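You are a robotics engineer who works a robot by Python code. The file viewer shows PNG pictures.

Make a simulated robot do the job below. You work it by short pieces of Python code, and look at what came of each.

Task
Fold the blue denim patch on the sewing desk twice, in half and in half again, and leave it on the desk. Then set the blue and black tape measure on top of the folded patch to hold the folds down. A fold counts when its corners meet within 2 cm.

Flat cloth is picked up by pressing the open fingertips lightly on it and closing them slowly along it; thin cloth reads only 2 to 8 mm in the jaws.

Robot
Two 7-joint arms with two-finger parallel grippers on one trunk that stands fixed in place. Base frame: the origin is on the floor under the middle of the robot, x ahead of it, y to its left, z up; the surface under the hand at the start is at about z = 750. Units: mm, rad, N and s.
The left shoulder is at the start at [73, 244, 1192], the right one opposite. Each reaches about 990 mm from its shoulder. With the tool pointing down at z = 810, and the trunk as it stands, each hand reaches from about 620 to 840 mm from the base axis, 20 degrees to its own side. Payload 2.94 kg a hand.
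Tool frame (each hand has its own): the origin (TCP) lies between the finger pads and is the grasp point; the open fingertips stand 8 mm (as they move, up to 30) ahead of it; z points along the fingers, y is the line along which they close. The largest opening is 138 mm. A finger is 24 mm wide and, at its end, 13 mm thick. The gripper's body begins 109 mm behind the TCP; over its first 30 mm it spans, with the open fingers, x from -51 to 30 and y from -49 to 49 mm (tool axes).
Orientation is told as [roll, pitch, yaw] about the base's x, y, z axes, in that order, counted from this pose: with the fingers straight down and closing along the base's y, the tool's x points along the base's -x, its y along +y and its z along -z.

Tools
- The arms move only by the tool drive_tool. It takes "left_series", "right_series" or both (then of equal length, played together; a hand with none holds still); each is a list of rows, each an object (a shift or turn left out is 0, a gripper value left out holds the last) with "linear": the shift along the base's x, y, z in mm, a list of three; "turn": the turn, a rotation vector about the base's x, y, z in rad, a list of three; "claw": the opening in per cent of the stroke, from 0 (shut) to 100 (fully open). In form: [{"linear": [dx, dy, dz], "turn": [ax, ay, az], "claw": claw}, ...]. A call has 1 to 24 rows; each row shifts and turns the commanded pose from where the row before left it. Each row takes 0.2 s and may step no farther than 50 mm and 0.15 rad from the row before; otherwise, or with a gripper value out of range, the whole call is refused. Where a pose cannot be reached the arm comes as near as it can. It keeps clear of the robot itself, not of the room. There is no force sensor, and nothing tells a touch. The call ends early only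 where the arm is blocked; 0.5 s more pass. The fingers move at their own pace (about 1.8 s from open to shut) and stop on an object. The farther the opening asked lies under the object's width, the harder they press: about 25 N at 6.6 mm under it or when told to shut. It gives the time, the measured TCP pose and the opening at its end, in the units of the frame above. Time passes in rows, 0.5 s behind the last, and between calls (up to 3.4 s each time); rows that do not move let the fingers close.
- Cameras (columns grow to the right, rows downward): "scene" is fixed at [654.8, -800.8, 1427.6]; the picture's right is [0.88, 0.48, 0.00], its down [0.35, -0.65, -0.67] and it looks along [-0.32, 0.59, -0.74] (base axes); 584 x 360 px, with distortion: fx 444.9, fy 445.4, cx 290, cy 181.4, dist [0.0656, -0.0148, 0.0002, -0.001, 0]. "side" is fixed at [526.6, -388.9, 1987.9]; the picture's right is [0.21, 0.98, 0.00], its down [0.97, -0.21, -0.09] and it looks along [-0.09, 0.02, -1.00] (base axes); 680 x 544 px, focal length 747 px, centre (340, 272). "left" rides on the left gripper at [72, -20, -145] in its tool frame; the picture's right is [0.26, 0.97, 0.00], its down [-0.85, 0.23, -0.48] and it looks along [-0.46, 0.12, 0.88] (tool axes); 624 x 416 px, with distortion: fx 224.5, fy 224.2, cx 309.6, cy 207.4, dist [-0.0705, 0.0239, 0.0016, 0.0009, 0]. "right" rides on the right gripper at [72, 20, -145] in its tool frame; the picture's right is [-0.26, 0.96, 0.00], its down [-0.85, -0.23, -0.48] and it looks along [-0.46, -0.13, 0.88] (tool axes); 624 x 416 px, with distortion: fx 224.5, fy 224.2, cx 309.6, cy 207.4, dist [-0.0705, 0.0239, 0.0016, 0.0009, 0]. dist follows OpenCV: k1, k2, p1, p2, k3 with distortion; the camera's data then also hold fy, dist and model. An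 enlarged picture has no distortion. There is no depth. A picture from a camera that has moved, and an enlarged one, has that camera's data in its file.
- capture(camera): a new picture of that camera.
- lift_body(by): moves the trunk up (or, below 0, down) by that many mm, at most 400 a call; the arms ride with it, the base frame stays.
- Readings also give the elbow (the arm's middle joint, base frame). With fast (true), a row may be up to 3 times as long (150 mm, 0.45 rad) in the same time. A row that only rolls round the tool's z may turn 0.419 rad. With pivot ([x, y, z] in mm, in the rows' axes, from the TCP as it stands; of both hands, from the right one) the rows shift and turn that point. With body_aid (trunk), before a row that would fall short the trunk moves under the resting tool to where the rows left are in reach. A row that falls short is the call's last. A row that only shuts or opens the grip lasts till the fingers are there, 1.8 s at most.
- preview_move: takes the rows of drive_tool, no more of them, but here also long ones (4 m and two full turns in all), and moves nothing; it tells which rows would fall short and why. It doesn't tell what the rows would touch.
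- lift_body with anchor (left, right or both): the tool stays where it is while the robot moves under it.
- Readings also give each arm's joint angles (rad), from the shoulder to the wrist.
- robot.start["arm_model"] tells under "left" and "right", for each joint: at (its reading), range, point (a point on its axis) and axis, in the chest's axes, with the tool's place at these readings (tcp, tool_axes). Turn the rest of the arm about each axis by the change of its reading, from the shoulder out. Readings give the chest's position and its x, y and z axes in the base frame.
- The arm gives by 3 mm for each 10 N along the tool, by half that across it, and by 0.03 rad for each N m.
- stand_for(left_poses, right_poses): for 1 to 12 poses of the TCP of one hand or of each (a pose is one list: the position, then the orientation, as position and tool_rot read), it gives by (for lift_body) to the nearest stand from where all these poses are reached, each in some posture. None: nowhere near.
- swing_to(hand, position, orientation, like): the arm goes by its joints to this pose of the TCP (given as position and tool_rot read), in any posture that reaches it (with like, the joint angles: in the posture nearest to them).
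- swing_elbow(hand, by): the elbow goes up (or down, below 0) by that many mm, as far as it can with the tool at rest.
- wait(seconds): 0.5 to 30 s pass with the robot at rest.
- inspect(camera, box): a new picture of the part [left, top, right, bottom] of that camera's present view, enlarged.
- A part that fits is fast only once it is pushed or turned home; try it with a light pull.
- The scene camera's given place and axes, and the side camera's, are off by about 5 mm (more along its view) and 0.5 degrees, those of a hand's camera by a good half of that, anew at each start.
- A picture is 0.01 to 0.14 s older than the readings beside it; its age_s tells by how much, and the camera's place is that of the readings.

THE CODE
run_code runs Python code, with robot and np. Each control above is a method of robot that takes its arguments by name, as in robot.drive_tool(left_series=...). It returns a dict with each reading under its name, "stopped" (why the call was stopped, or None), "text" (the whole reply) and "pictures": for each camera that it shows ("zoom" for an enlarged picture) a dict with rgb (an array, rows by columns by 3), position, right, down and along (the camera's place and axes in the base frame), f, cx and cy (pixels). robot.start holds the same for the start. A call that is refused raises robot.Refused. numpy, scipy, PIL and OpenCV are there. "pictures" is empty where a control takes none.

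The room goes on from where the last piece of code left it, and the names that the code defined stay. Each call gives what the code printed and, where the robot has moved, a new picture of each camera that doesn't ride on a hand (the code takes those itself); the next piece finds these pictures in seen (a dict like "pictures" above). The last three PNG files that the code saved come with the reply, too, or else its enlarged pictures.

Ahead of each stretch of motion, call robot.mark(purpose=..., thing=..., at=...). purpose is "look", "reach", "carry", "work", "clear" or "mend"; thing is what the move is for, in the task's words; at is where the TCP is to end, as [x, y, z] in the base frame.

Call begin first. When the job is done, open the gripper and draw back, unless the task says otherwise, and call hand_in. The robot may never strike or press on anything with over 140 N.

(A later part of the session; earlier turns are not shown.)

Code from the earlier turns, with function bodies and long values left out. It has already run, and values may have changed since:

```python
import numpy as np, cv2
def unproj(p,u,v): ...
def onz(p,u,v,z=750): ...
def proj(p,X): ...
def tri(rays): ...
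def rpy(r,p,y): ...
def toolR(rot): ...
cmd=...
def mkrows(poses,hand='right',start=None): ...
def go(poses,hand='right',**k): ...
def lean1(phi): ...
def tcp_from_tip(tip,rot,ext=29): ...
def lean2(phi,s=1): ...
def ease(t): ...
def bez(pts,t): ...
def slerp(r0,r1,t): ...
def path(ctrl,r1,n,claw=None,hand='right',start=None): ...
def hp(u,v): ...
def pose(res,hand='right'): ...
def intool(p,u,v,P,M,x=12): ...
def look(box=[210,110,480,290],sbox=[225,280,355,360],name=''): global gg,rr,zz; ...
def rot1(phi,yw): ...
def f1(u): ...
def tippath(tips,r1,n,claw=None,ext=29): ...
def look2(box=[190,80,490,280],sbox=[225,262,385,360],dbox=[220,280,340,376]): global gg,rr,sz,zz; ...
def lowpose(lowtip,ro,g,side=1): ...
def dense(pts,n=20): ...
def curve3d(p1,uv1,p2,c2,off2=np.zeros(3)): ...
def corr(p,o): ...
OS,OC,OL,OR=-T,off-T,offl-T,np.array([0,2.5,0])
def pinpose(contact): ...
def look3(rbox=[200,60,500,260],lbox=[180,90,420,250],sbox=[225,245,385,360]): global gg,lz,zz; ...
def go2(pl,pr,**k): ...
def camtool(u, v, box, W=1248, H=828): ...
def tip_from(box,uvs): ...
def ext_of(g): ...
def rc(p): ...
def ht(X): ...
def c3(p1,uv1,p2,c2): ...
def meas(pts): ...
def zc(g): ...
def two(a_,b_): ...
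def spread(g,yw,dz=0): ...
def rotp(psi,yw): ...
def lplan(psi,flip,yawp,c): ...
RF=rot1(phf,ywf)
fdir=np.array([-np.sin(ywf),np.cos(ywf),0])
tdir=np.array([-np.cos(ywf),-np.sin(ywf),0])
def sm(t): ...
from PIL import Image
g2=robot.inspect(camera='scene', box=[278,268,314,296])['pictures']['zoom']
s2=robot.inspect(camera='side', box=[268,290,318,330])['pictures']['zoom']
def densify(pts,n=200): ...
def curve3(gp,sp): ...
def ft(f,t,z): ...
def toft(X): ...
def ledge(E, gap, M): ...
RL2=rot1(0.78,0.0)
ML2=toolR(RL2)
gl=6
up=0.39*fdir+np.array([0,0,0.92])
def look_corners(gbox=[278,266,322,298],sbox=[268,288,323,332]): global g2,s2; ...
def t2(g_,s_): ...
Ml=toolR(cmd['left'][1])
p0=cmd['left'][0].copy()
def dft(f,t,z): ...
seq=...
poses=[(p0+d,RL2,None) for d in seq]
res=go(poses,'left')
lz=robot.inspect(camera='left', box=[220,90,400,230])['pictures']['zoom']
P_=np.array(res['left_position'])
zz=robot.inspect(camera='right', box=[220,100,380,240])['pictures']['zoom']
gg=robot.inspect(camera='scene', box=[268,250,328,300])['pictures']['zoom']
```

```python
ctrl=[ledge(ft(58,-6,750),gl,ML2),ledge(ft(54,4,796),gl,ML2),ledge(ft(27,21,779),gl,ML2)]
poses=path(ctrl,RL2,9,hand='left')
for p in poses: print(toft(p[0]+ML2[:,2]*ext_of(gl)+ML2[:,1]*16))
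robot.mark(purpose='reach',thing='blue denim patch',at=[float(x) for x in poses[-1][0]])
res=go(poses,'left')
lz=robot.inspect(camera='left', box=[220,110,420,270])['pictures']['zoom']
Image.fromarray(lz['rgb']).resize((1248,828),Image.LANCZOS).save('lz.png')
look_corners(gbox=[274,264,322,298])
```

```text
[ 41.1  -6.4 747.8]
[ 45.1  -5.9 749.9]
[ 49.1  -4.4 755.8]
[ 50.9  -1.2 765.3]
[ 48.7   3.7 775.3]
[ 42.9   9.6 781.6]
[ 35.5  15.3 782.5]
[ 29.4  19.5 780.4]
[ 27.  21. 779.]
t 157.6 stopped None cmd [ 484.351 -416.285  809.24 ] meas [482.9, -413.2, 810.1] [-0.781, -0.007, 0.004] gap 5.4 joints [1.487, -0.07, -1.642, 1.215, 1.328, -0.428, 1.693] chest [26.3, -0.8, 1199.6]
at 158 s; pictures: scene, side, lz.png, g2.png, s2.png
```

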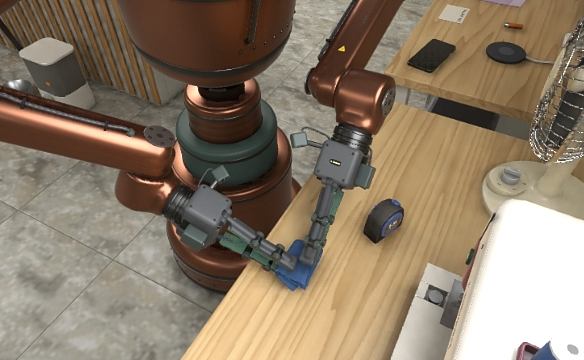

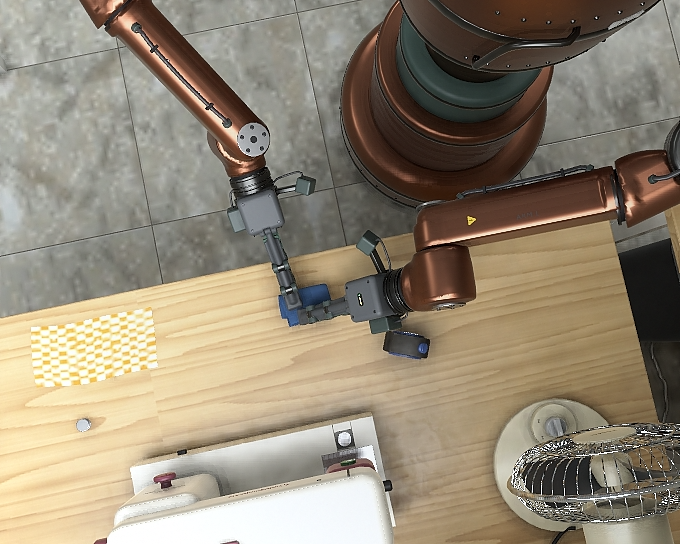

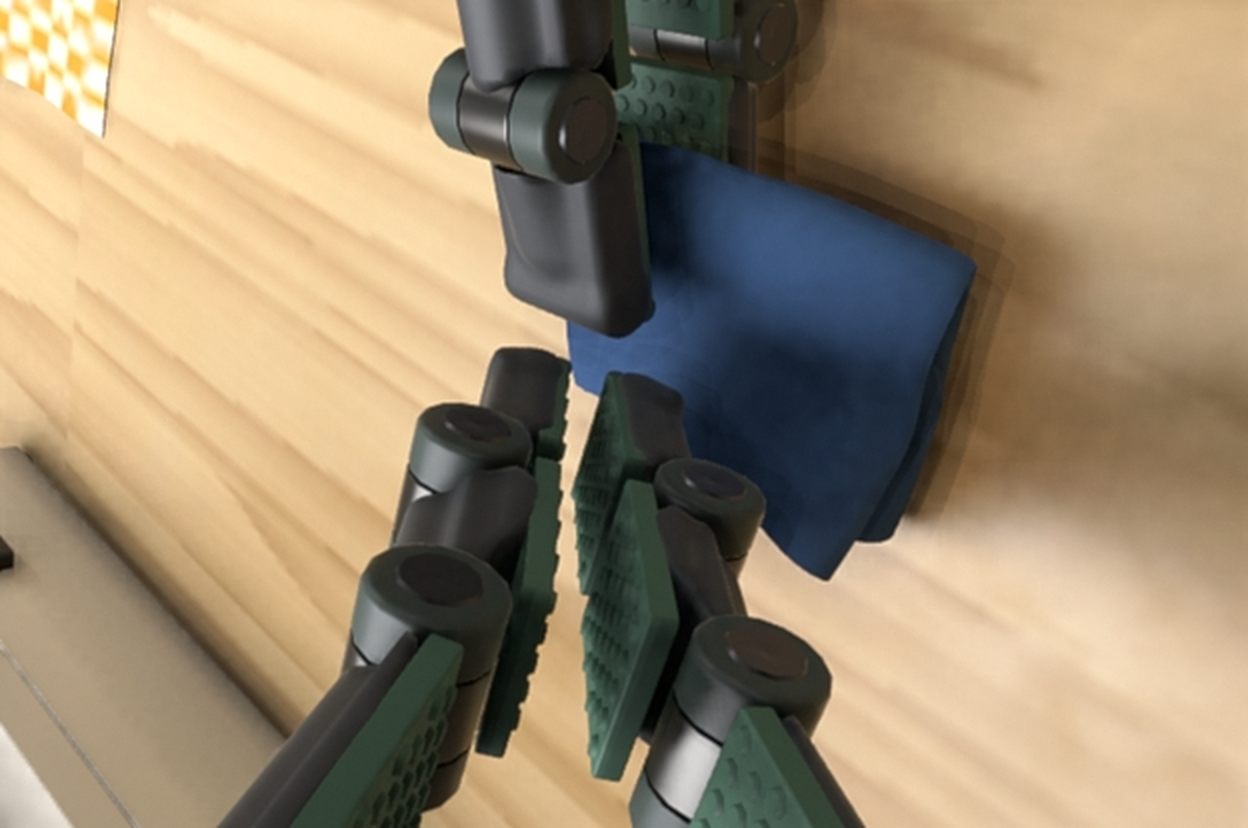

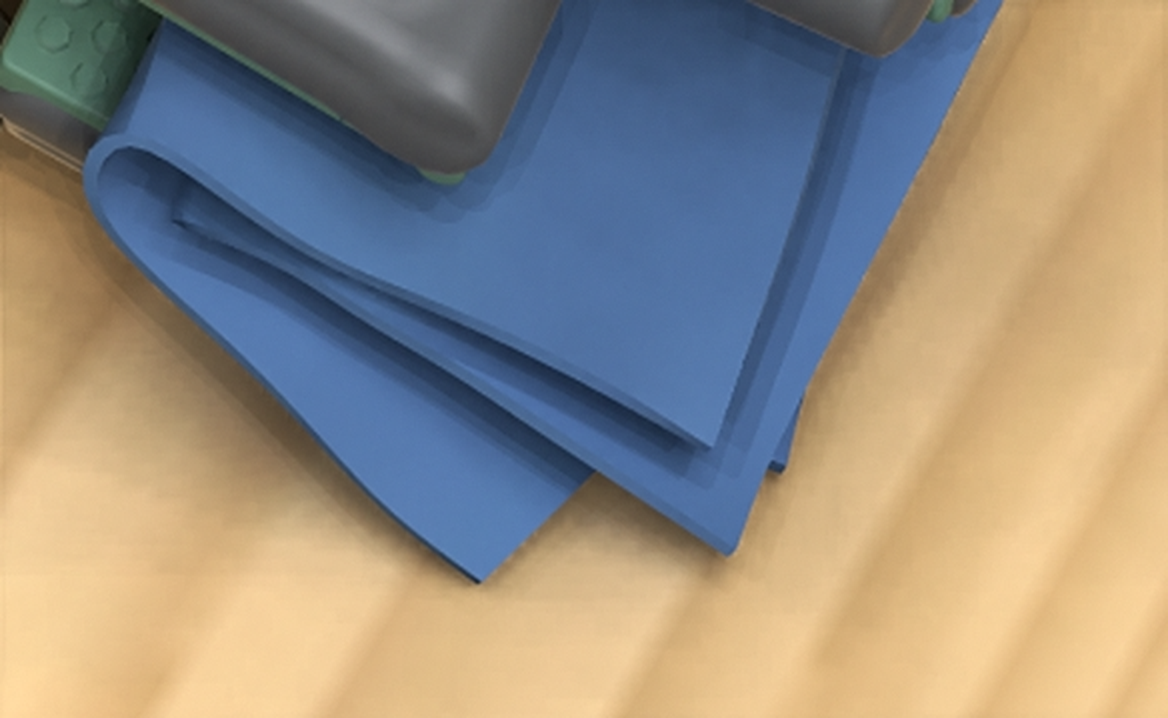

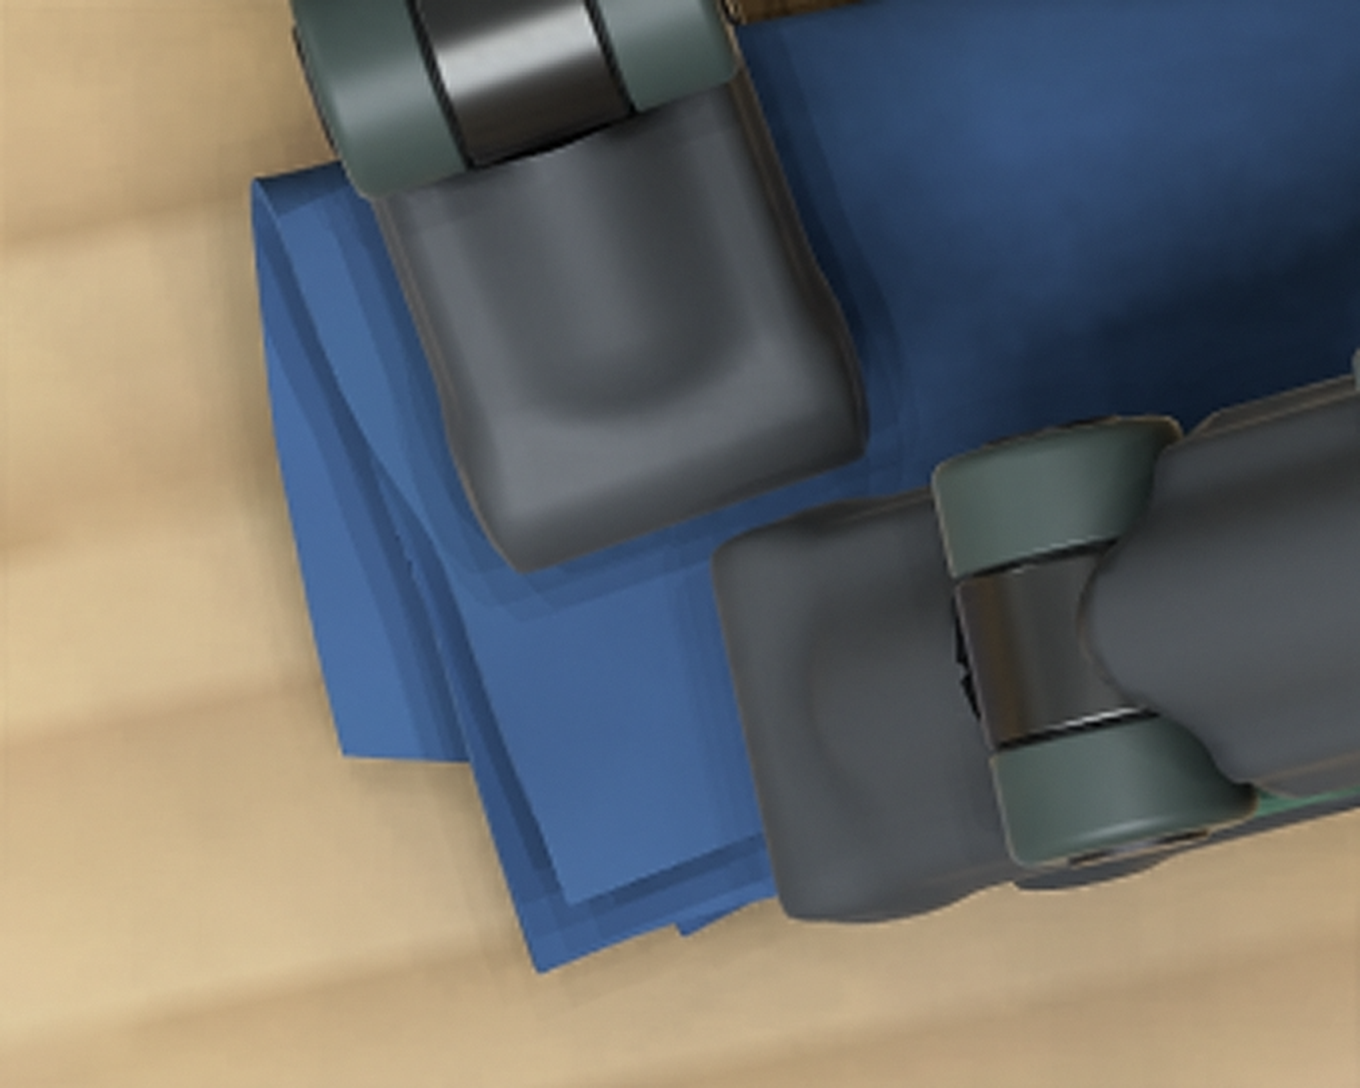

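```python
cs={}
for n,g_,s_ in [('A',(713,447),(569,903)),('B',(732,553),(539,972)),('C',(785,470),(683,936)),('D',(479,581),(343,755))]:
    cs[n],e=t2(g_,s_); print(n,cs[n],e)
for a,b in ['AB','DC','AD','BC','AC','BD']: print(a,b,np.linalg.norm(cs[a]-cs[b]).round(1),cs[a]-cs[b])
def curve3(gp,sp):
    out=[]
    S=[unproj(corr(s2,OS),*hp(*q)) for q in densify(sp)]
    for q in gp:
        r=unproj(corr(g2,OC),*hp(*q))
        best=min((tri([r,s]) for s in S),key=lambda x:x[1][0])
        out.append(toft(best[0]))
    return np.array(out)
Ag=[(87,165),(130,140),(190,170),(270,225),(360,275),(480,327),(600,385),(713,447)]
As=[(255,182),(272,215),(300,300),(340,390),(390,480),(435,555),(490,720),(569,903)]
Dg=[(85,190),(125,255),(200,325),(280,400),(350,475),(420,540),(479,581)]
Ds=[(253,182),(258,280),(272,420),(295,540),(320,660),(343,755)]
for nm,g_,s_ in [('A',Ag,As),('D',Dg,Ds)]:
    c=curve3(g_,s_); print(nm); print(c); print('len',np.linalg.norm(np.diff(c,axis=0),axis=1).sum())
print('inner tip',[toft(onz(corr(g2,OC),*hp(175,215),z)) for z in (768,771,774)])
```

```text
A [ 27.  -15.3 763.3] 0.2
B [ 30.3 -19.1 755.2] 0.3
C [ 31.2  -9.4 752.6] 0.2
D [ 12.2 -27.1 752.1] 0.3
A B 9.5 [-3.3  3.8  8.1]
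D C 26.0 [-19.  -17.7  -0.5]
A D 22.0 [14.8 11.8 11.2]
B C 10.1 [-0.9 -9.7  2.6]
A C 12.9 [-4.2 -5.9 10.7]
B D 20.0 [18.1  8.   3.1]
A
[[-23.9 -18.8 779.7]
 [-20.8 -18.1 784.2]
 [-15.8 -18.2 783. ]
 [ -9.3 -17.9 778.4]
 [ -2.2 -16.9 773.6]
 [  7.4 -15.9 770.2]
 [ 17.5 -15.8 767.6]
 [ 26.9 -15.3 763.2]]
len 58.30307533617473
D
[[-24.1 -19.1 776.3]
 [-20.7 -20.4 770.6]
 [-13.5 -22.4 767.8]
 [ -6.1 -24.1 763.6]
 [  0.2 -25.3 758.1]
 [  6.6 -26.4 753.8]
 [ 11.7 -26.9 751.7]]
len 45.195263070684554
inner tip [array([-19. , -14.2, 768. ]), array([-18.3, -15.8, 771. ]), array([-17.6, -17.4, 774. ])]
at 158 s; pictures: none, as the robot has not moved
```

```python
Epin=ft(27.5,19,751.6)
poses=path([ledge(Epin,gl,ML2)],RL2,6,hand='left')
robot.mark(purpose='work',thing='blue denim patch',at=[float(x) for x in poses[-1][0]])
res=go(poses,'left')
look3(rbox=[220,100,380,240],lbox=[220,90,420,250],sbox=[262,232,342,312])
```

```text
t 159.3 stopped None cmd [ 485.091 -418.209  781.84 ] meas [484.1, -417.0, 782.5] [-0.782, -0.006, 0.004] gap 5.4 joints [1.442, -0.11, -1.655, 1.138, 1.365, -0.41, 1.614] chest [26.2, -0.7, 1199.6]
at 159 s; pictures: scene, side, zr.png, g1.png, lz.png
```

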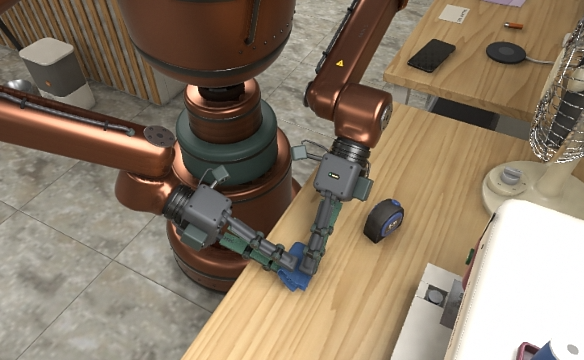

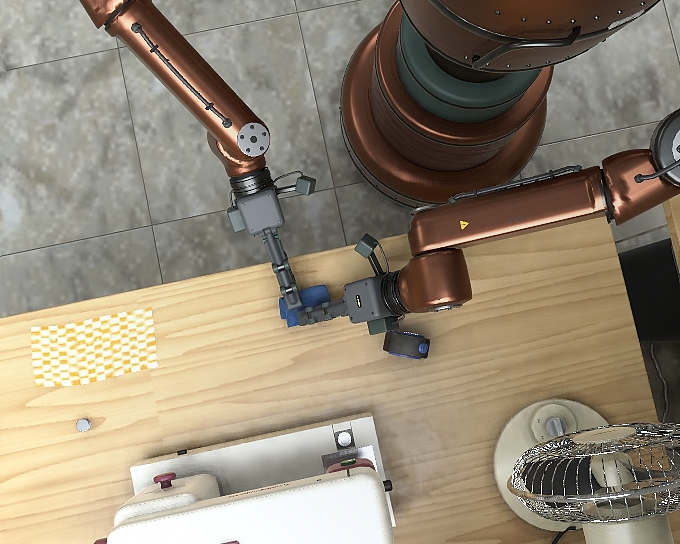

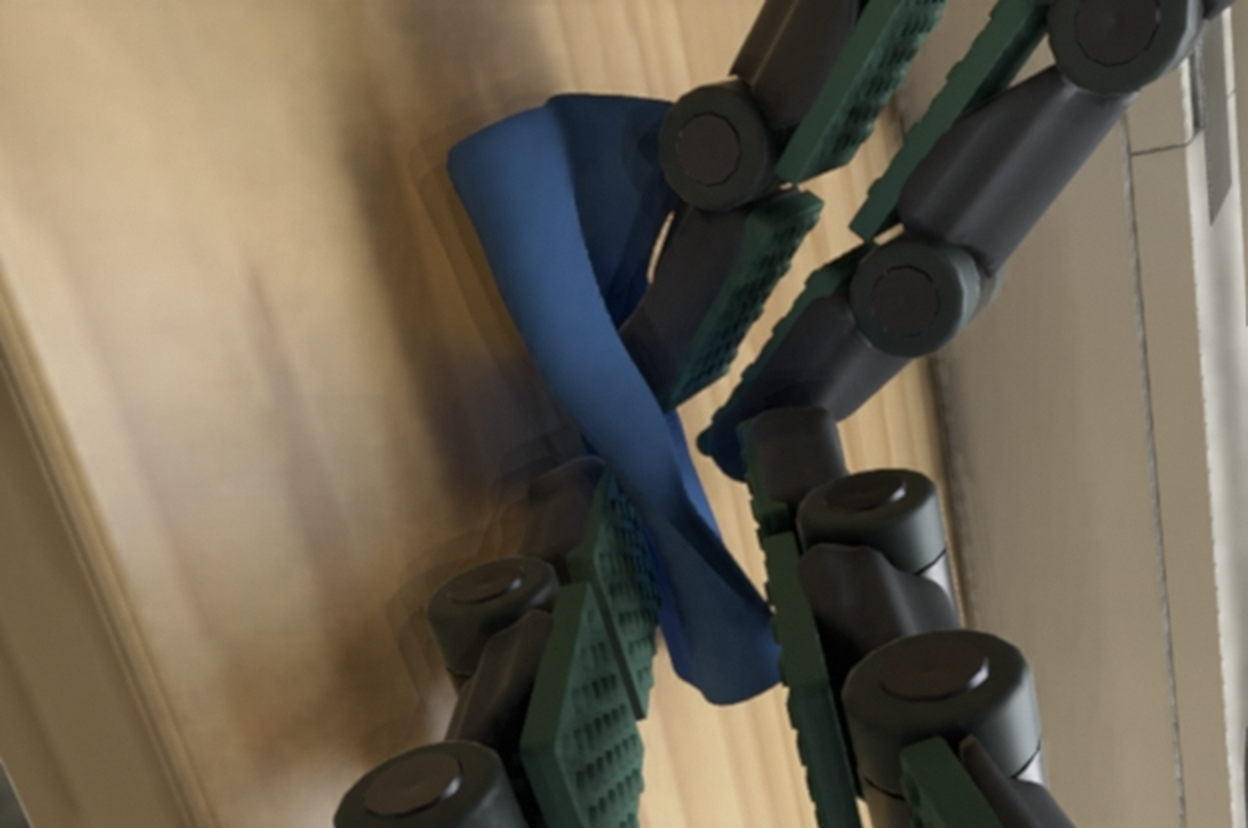

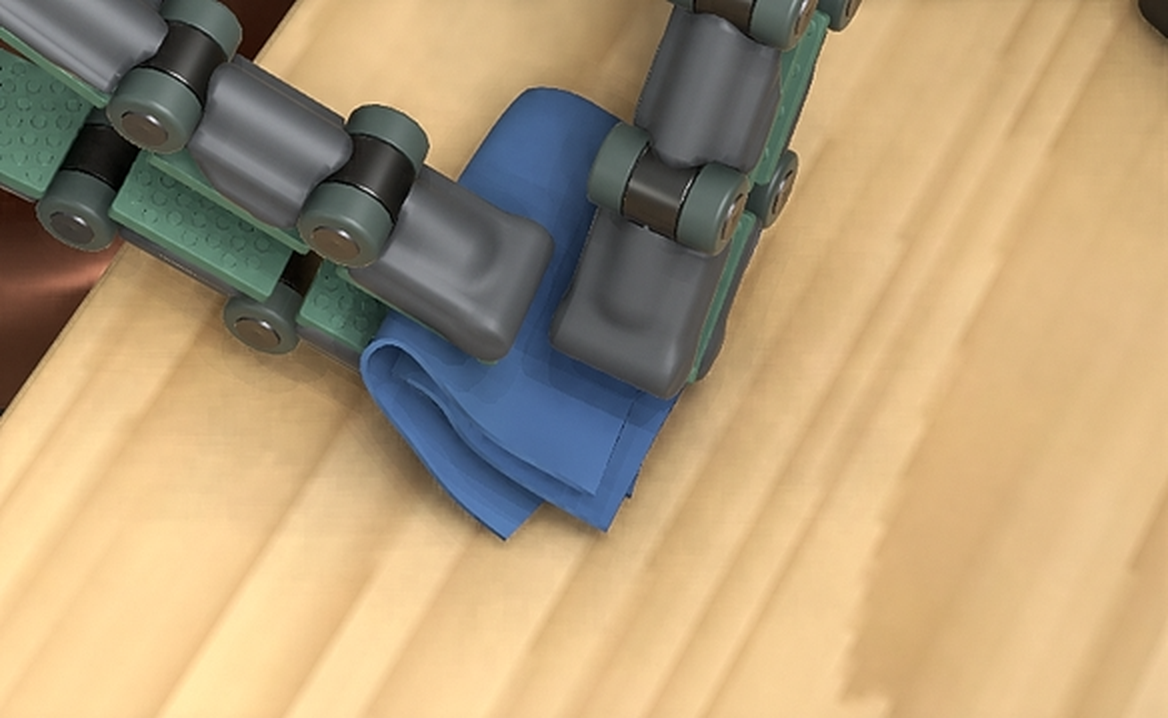

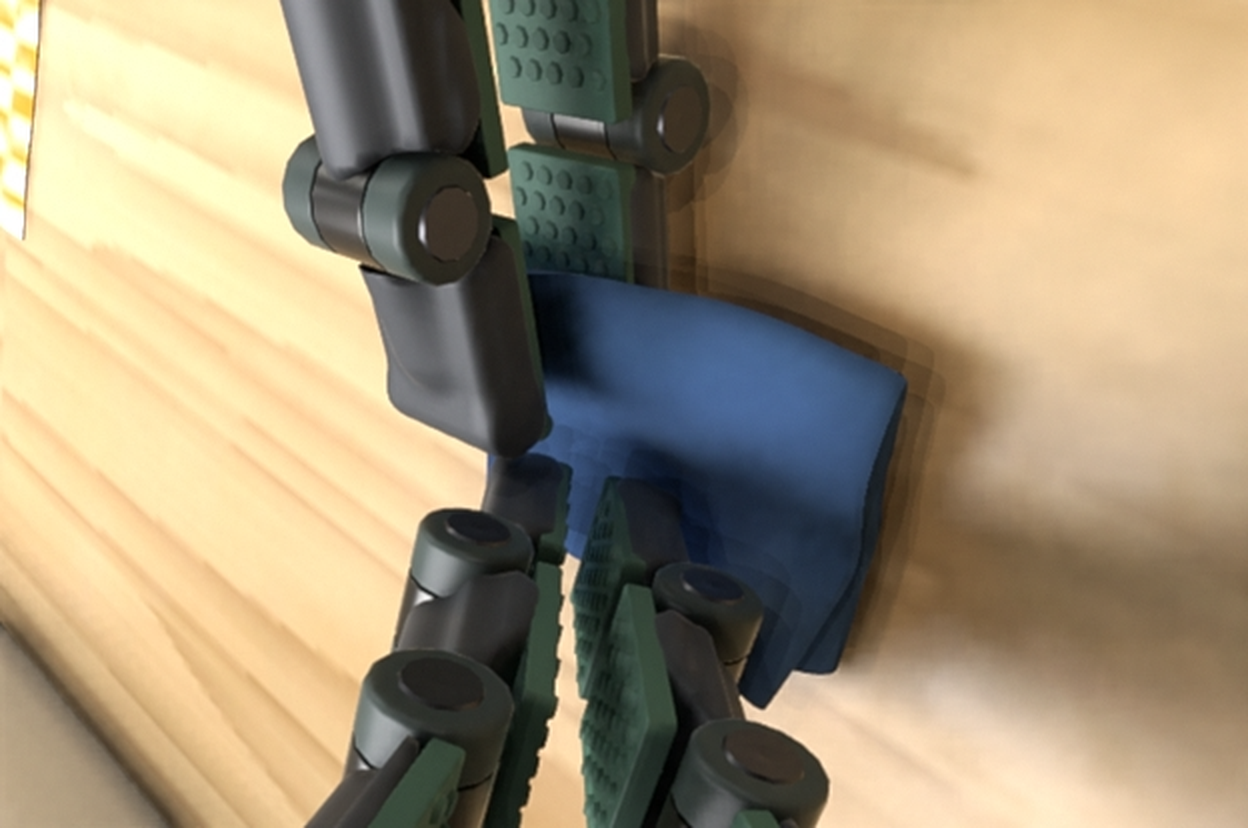

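```python
RD=rot1(-0.78,np.radians(-63)); MD=toolR(RD); print(MD)
gr=6
def redge(E,gap,M): return np.array(E)-M[:,2]*ext_of(gap)+M[:,1]*(gap/2+13)
def rE(p,rot,gap): M=toolR(rot); return p+M[:,2]*ext_of(gap)-M[:,1]*(gap/2+13)
p0=cmd['right'][0].copy(); print('now',toft(rE(p0,RF,17)))
poses=[(p0+up*2-fdir*1,RF,None),(p0+up*3.5-fdir*4,RF,24/1.382),(p0+up*3.5-fdir*10,RF,None),(p0+up*3.5-fdir*18,RF,None),(p0+up*3.5-fdir*26,RF,None),(p0+up*3.5-fdir*33,RF,None)]
Ea=rE(poses[-1][0],RF,24); print(toft(Ea))
n=10
for i in range(n):
    s_=(i+1)/n; e=0.35*s_+0.65*ease(s_) if s_<1 else 1
    ro=slerp(RF,RD,ease(s_)); g=24 if i<3 else gr
    E=bez([Ea,Ea-fdir*26+[0,0,2],ft(-45,-48,772),ft(-4,-38,767)],e)
    gm=24+(gr-24)*min(1,max(0,(i-3)/3))
    poses.append((redge(E,gm,toolR(ro)),ro,g/1.382)); print(toft(E))
rows=mkrows(poses); print(max(np.linalg.norm(r['turn']) for r in rows),max(np.linalg.norm(r['linear']) for r in rows))
pv=robot.preview_move(right_series=rows); print(pv['text'])
```

```text
[[-0.454  0.633  0.627]
 [ 0.891  0.323  0.319]
 [ 0.     0.703 -0.711]]
now [ -6.9   0.  749.8]
[-39.2   0.  749.5]
[-42.9  -0.4 750. ]
[-47.2  -2.3 751.2]
[-50.3  -6.8 753.5]
[-50.5 -14.  757. ]
[-46.7 -22.7 760.9]
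[-39.3 -30.9 764.4]
[-29.5 -36.7 766.8]
[-19.1 -39.2 767.8]
[-10.1 -39.1 767.6]
[ -4. -38. 767.]
0.08064033764280808 12.202358318436723
every row is in reach
at 159 s; pictures: scene, side
```

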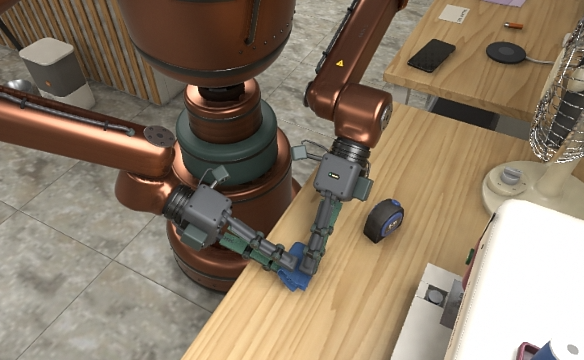

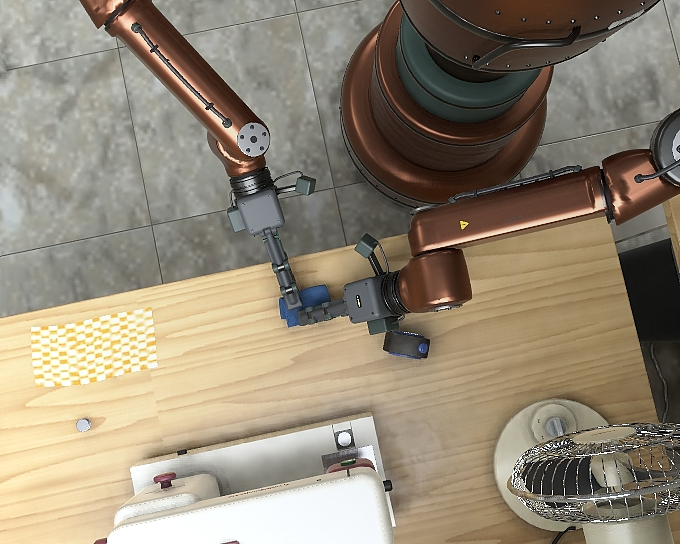

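```python
poses=[(p0+up*2.5-fdir*1,RF,None),(p0+up*4.5-fdir*4,RF,24/1.382),(p0+up*4.5-fdir*10,RF,None),(p0+up*4.5-fdir*18,RF,None),(p0+up*4.5-fdir*26,RF,None),(p0+up*4.5-fdir*34,RF,None)]
Ea=rE(poses[-1][0],RF,24)
for i in range(n):
    s_=(i+1)/n; e=0.35*s_+0.65*ease(s_) if s_<1 else 1
    ro=slerp(RF,RD,ease(s_)); g=24 if i<3 else gr
    E=bez([Ea,Ea-fdir*26+[0,0,3],ft(-45,-52,780),ft(-6,-41,768)],e)
    gm=24+(gr-24)*min(1,max(0,(i-3)/3))
    poses.append((redge(E,gm,toolR(ro)),ro,g/1.382))
robot.mark(purpose='reach',thing='blue denim patch',at=[float(x) for x in poses[-1][0]])
res=go(poses,'right')
zz=robot.inspect(camera='right', box=[220,70,420,230])['pictures']['zoom']
Image.fromarray(zz['rgb']).resize((1248,828),Image.LANCZOS).save('zr.png')
look_corners(gbox=[268,256,328,300],sbox=[262,280,337,340])
```

```text
t 163.4 stopped None cmd [ 452.552 -492.617  798.24 ] meas [451.3, -490.1, 798.7] [0.782, 0.0, -1.103] gap 5.8 joints [0.414, 1.829, -1.098, 2.061, 2.681, 0.007, 0.339] chest [26.5, -0.9, 1199.6]
at 163 s; pictures: scene, side, zr.png, g2.png, s2.png
```

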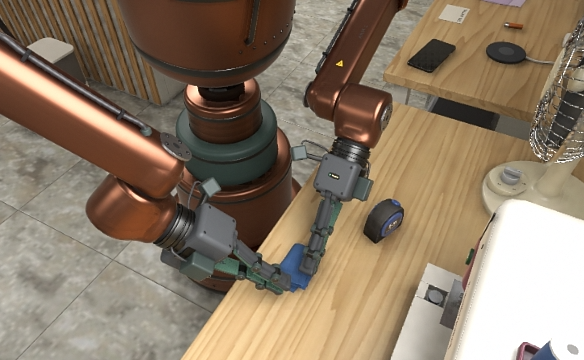

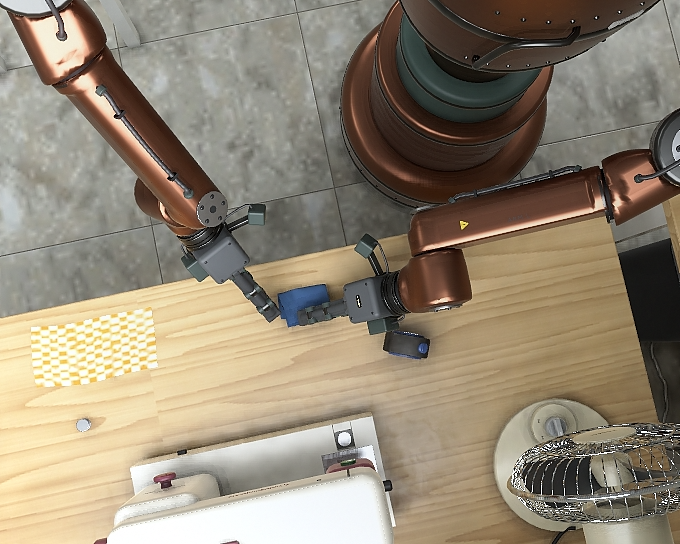

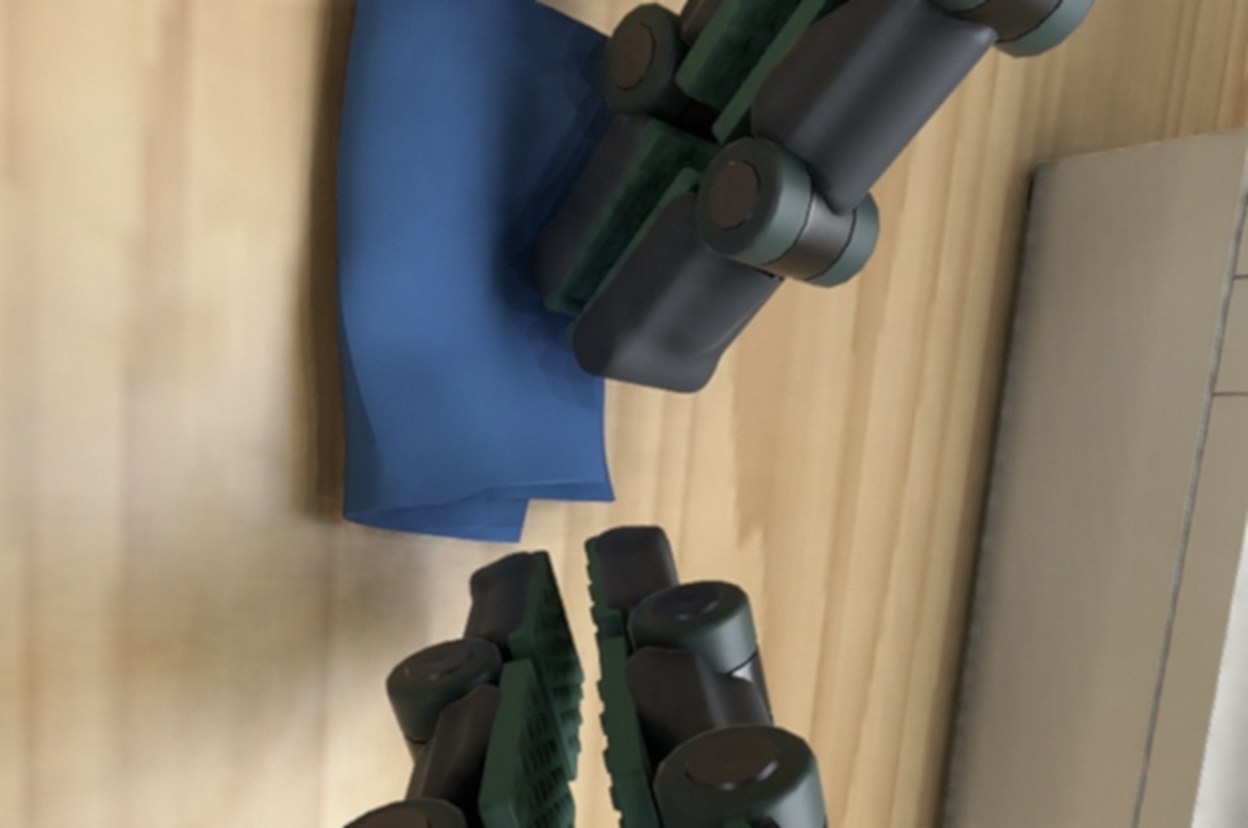

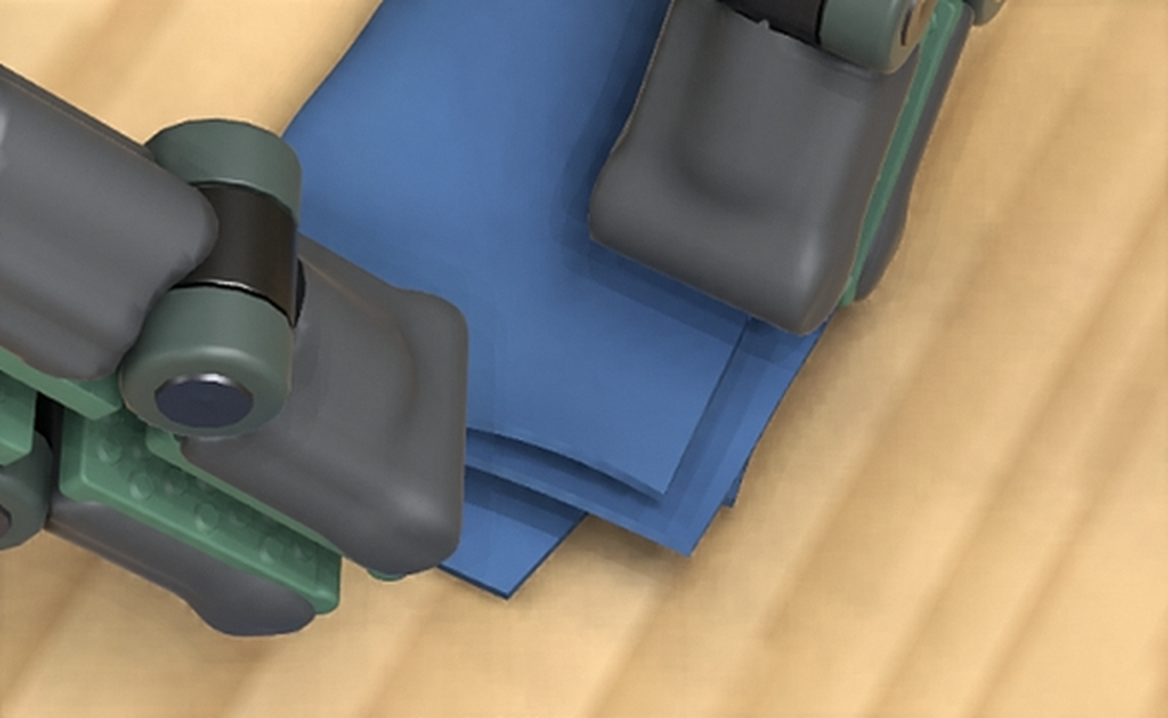

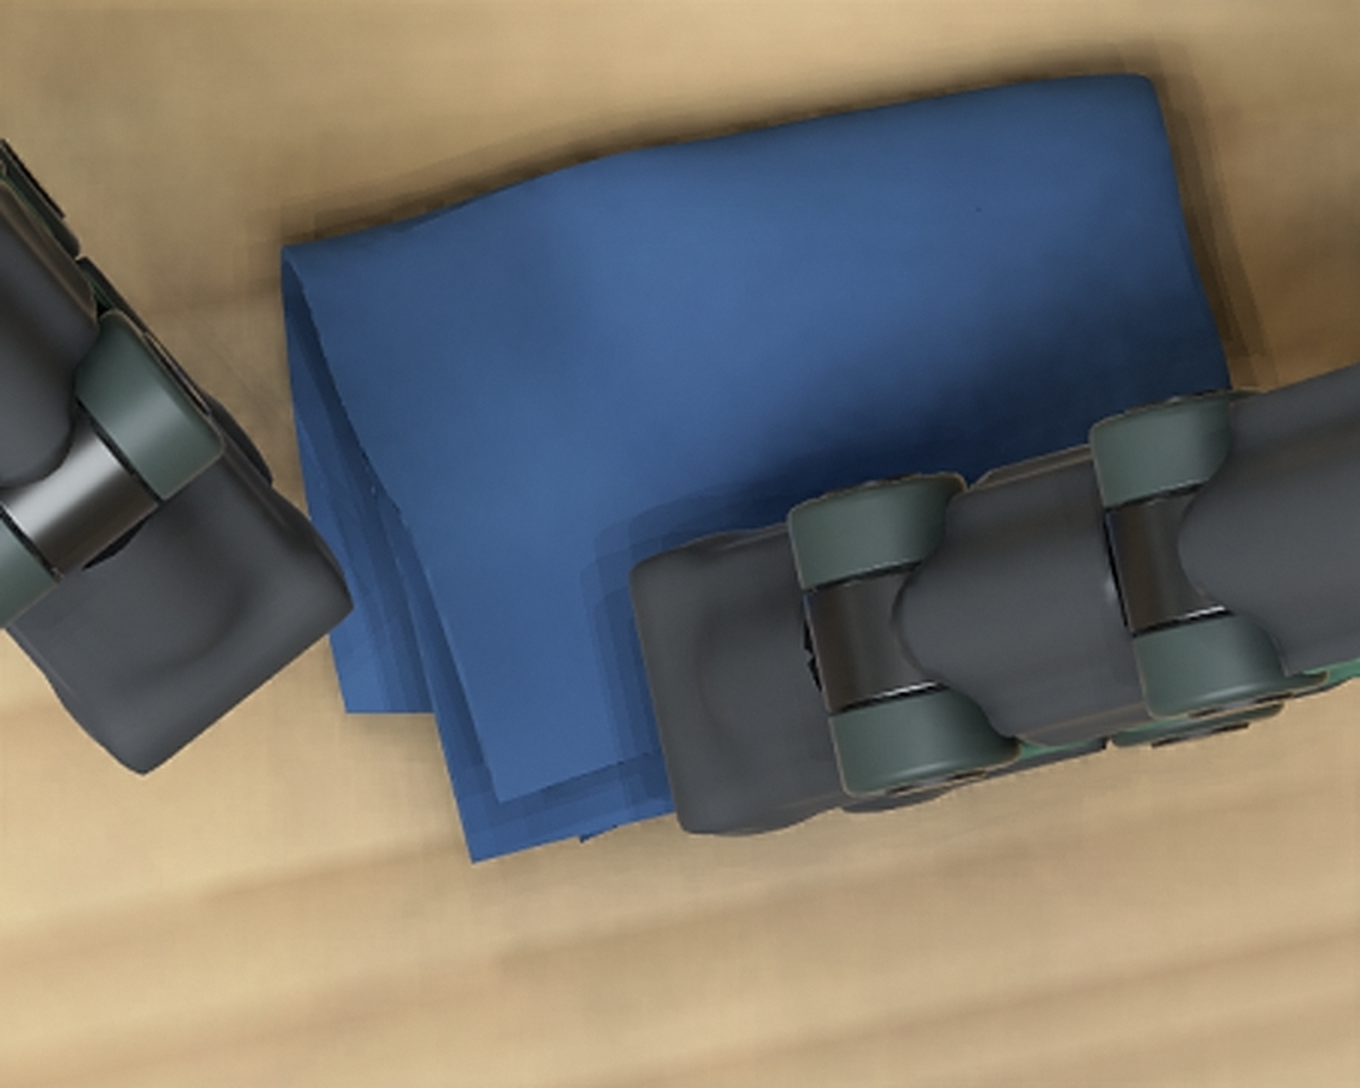

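```python
cs={}
for n,g_,s_ in [('A',(664,493),(500,801)),('B',(691,555),(473,863)),('C',(733,505),(582,842)),('D',(507,598),(346,713))]:
    cs[n],e=t2(g_,s_); print(n,cs[n],e)
for a,b in ['AB','DC','AD','BC','AC','BD']: print(a,b,np.linalg.norm(cs[a]-cs[b]).round(1),cs[a]-cs[b])
sp=lambda u,v,z: toft(onz(corr(s2,OS),*hp(u,v),z))
print('D edge',sp(284,250,758),sp(292,380,752),sp(310,510,752),sp(346,713,752))
print('B edge',sp(345,450,757),sp(400,575,757),sp(435,712,756),sp(473,863,756))
print('A edge',sp(345,410,765),sp(410,535,762),sp(500,801,760))
print('crease',sp(620,155,760),sp(1145,75,760),'tube',sp(1228,385,758))
rp=lambda u,v,z: toft(onz(rc(zz),*hp(u,v*827/828),z))
print('right cam D',rp(519,542,751.7),'B',rp(613,500,756))
X,e=tri([unproj(rc(zz),*hp(345,516)),unproj(corr(s2,OS),*hp(284,250))]); print('crease end',toft(X),e)
P_=np.array(res['right_position']); 
print('model upper tip +t corner',toft(P_+MD[:,2]*26.7+MD[:,1]*15.9+MD[:,0]*12),'seen',t2((466,318),(352,603)))
print('model lower edge',toft(P_+MD[:,2]*26.7-MD[:,1]*15.9))
```

```text
A [ 25.7 -17.4 762.5] 0.2
B [ 30.1 -21.6 759.9] 0.1
C [ 31.3 -12.  754.7] 0.1
D [ 13.1 -28.7 751.8] 0.2
A B 6.6 [-4.4  4.2  2.6]
D C 24.9 [-18.2 -16.7  -2.9]
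A D 20.0 [12.6 11.3 10.7]
B C 11.0 [-1.2 -9.6  5.2]
A C 11.0 [-5.6 -5.4  7.8]
B D 20.1 [17.   7.1  8.1]
D edge [-28.1 -20.2 758. ] [-17.1 -23.7 752. ] [ -5.3 -25.9 752. ] [ 13.3 -28.7 752. ]
B edge [ -9.1 -20.8 757. ] [  3.3 -19.7 757. ] [ 16.  -20.7 756. ] [ 30.1 -21.8 756. ]
A edge [-12.  -19.2 765. ] [  0.4 -17.4 762. ] [ 25.7 -17.5 760. ]
crease [-26.2  11.5 760. ] [-17.6  58.9 760. ] tube [ 11.4  56.9 758. ]
right cam D [ 15.7 -26.9 751.7] B [ 36.6 -20.1 756. ]
crease end [-27.8 -19.4 761.2] [np.float64(0.6177789202370754), np.float64(0.6177789202369215)]
model upper tip +t corner [ 10.3 -19.3 790.9] seen (array([  6.1, -22.4, 792.4]), np.float64(0.2))
model lower edge [ -6.9 -38.3 768.5]
at 163 s; pictures: none, as the robot has not moved
```

```python
Eh=ft(13.2,-33.0,755)
poses=path([redge(ft(12,-35,767),gr,MD),redge(Eh,gr,MD)],RD,5,hand='right')
robot.mark(purpose='mend',thing='blue denim patch',at=[float(x) for x in redge(ft(13.2,-33,748),gr,MD)])
res=go(poses,'right')
P_=np.array(res['right_position']); print('model lower edge',toft(P_+MD[:,2]*26.7-MD[:,1]*15.9))
zz=robot.inspect(camera='right', box=[255,130,365,210])['pictures']['zoom']
Image.fromarray(zz['rgb']).resize((1248,828),Image.LANCZOS).save('zr.png')
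look_corners(gbox=[274,262,322,300],sbox=[268,288,323,332])
```

```text
t 164.7 stopped None cmd [ 470.634 -482.337  785.24 ] meas [470.0, -480.5, 787.3] [0.78, 0.0, -1.103] gap 5.8 joints [0.789, 1.772, -1.48, 2.023, 2.742, 0.031, 0.284] chest [26.4, -1.0, 1199.6]
model lower edge [ 12.9 -31.1 757.1]
at 165 s; pictures: scene, side, zr.png, g2.png, s2.png
```

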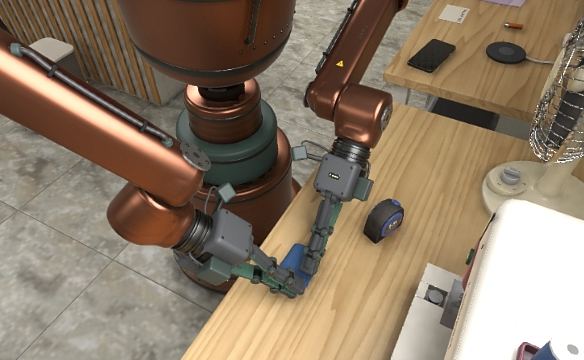

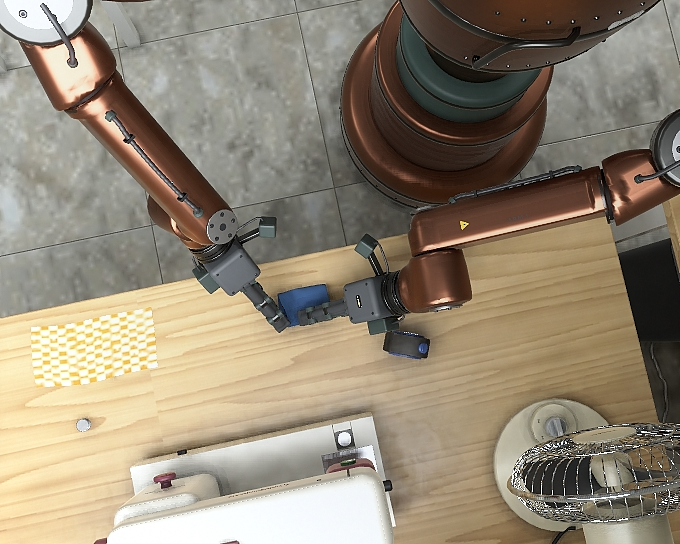

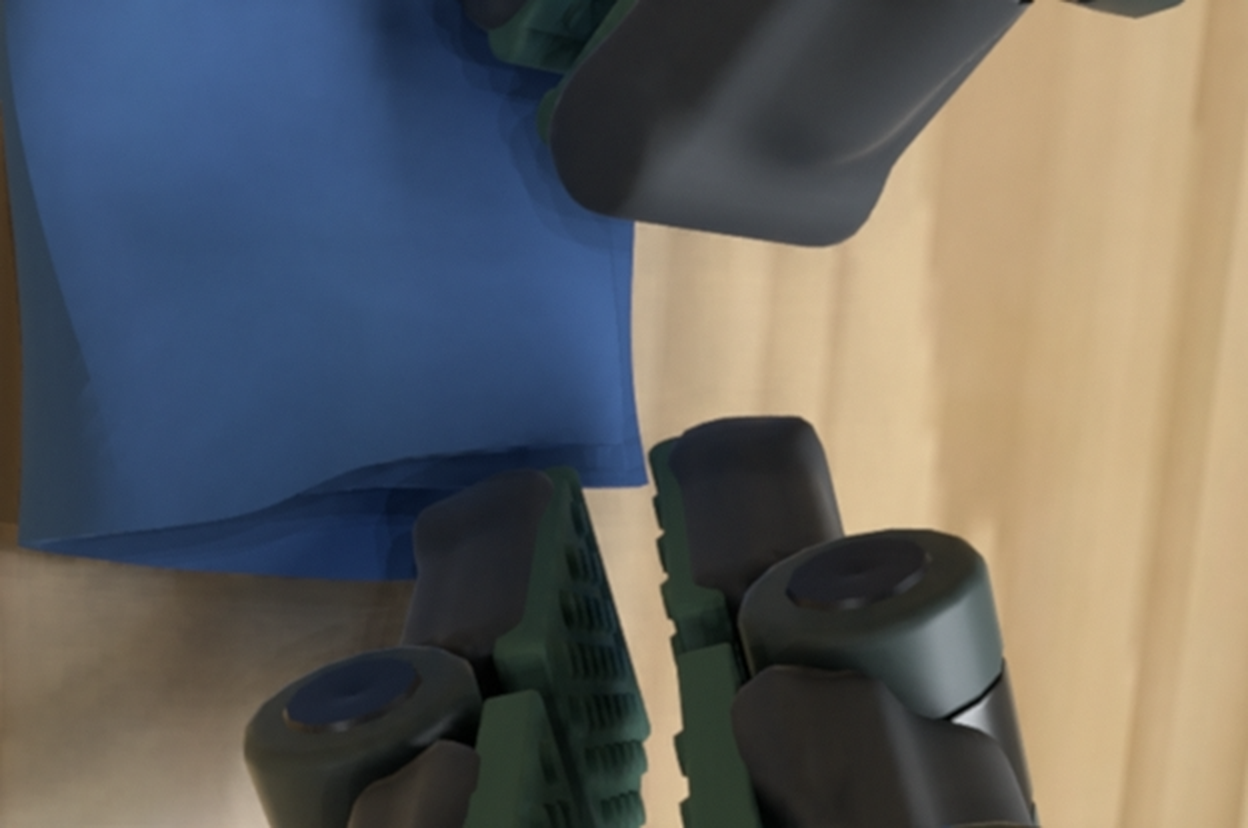

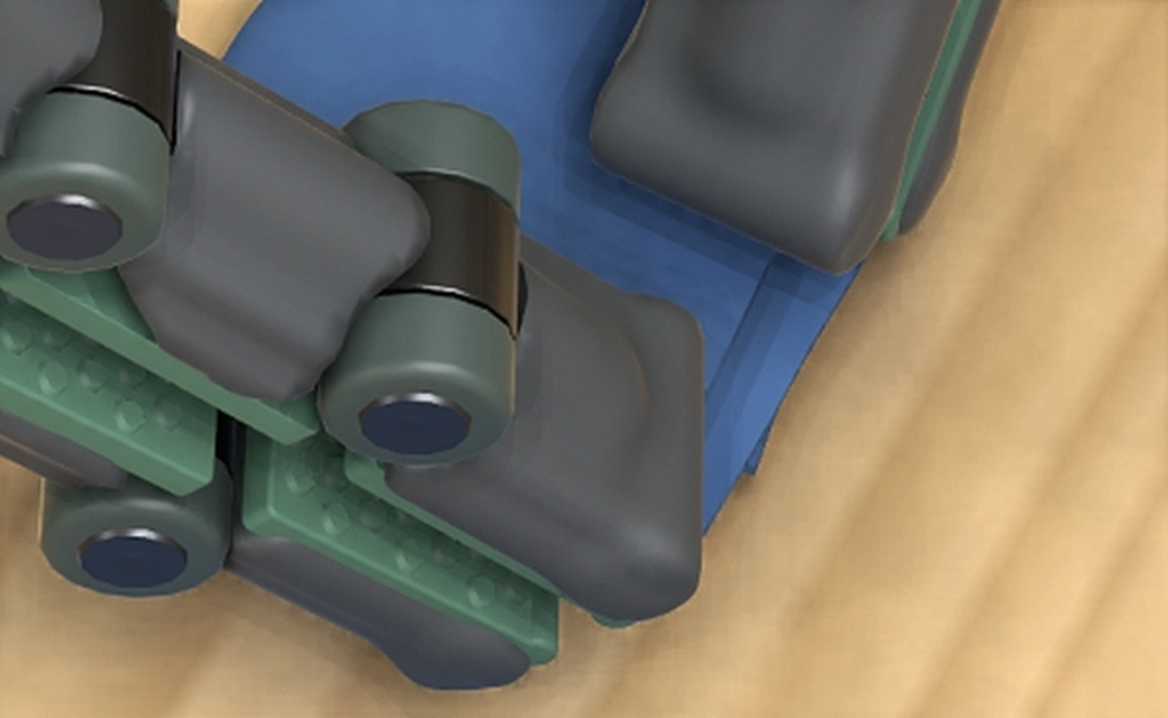

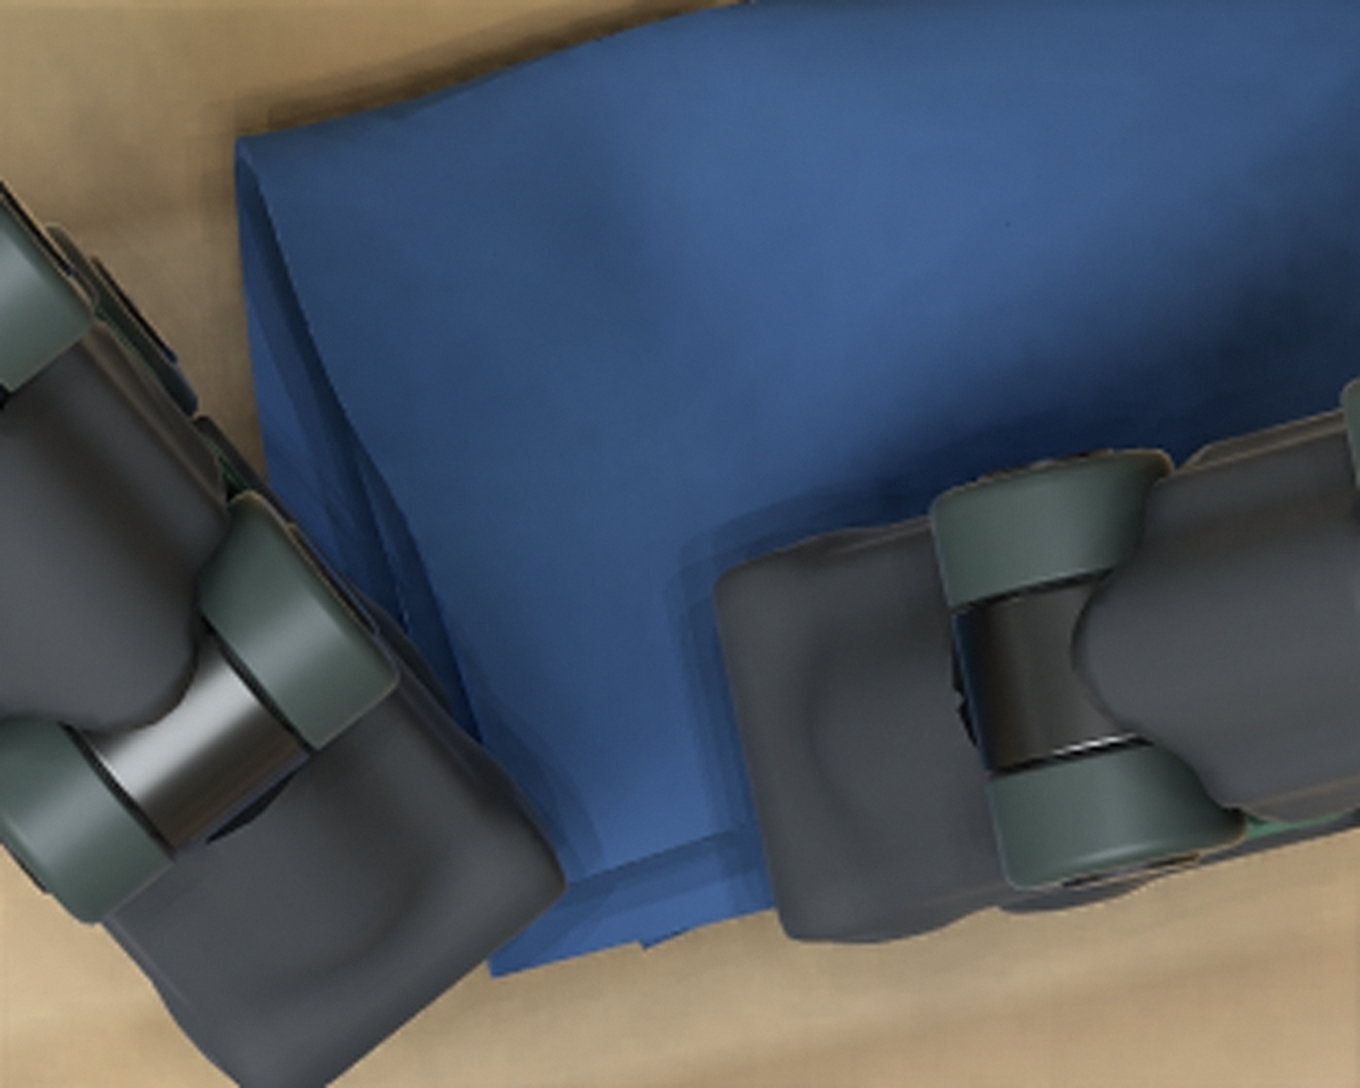

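```python
def px(p,X): 
    u=proj(p,X); return np.round(np.array(u[:2],float)*2+0.5)
Mm=MD
for nm,X in [('lower outer +t',P_+MD[:,2]*26.7-MD[:,1]*15.9+MD[:,0]*12),('lower inner +t',P_+MD[:,2]*26.7-MD[:,1]*2.9+MD[:,0]*12),('upper inner',P_+MD[:,2]*26.7+MD[:,1]*2.9+MD[:,0]*12),('upper outer',P_+MD[:,2]*26.7+MD[:,1]*15.9+MD[:,0]*12)]:
    print(nm,toft(X),px(rc(zz),X),px(zz,X))
rp=lambda u,v,z: toft(onz(rc(zz),*hp(u,v),z))
print('D edge',rp(300,580,751),rp(410,581,751),'B edge',rp(310,493,756),rp(460,488,756),rp(460,488,759),rp(647,485,760))
print('seen upper tip',t2((700,318),(565,878)))
```

```text
lower outer +t [  8.8 -19.8 757.1] [404. 511.] [377. 518.]
lower inner +t [ 17.4 -16.6 766.3] [561. 470.] [534. 477.]
upper inner [ 21.3 -15.2 770.4] [632. 452.] [605. 459.]
upper outer [ 30.  -12.1 779.5] [793. 410.] [765. 417.]
D edge [  2.8 -25.3 751. ] [ 13.8 -26.7 751. ] B edge [  0.6 -17.7 756. ] [ 15.5 -18.7 756. ] [ 13.1 -18.2 759. ] [ 32.7 -19.7 760. ]
seen upper tip (array([ 26.1, -14. , 780.9]), np.float64(0.1))
at 165 s; pictures: none, as the robot has not moved
```

```python
pr=path([cmd['right'][0]+[0,0,-7.8]],RD,4,hand='right')
pl0=(cmd['left'][0].copy(),RL2,None)
pl=[pl0]*5+path([cmd['left'][0]+dft(0,0,14),cmd['left'][0]+dft(8,2,21)],RL2,5,hand='left')
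robot.mark(purpose='mend',thing='blue denim patch',at=[float(x) for x in pr[-1][0]])
res=go2(pl,pr)
P_=np.array(res['right_position']); print('model lower edge',toft(P_+MD[:,2]*26.7-MD[:,1]*15.9))
zz=robot.inspect(camera='right', box=[220,70,420,230])['pictures']['zoom']
Image.fromarray(zz['rgb']).resize((1248,828),Image.LANCZOS).save('zr.png')
look_corners(gbox=[268,240,338,305],sbox=[262,280,337,340])
```

```text
t 167.1 stopped None chest [26.4, -0.9, 1199.6]
left cmd [ 492.788 -415.249  802.84 ] meas [490.1, -413.1, 802.7] [-0.781, -0.008, 0.003] gap 5.4 [1.468, -0.082, -1.625, 1.169, 1.382, -0.438, 1.607]
right cmd [ 470.634 -482.337  777.44 ] meas [469.5, -480.4, 779.0] [0.78, 0.0, -1.105] gap 5.8 [0.733, 1.758, -1.433, 2.014, 2.719, 0.037, 0.298]
model lower edge [ 12.4 -30.9 748.8]
at 167 s; pictures: scene, side, zr.png, g2.png, s2.png
```

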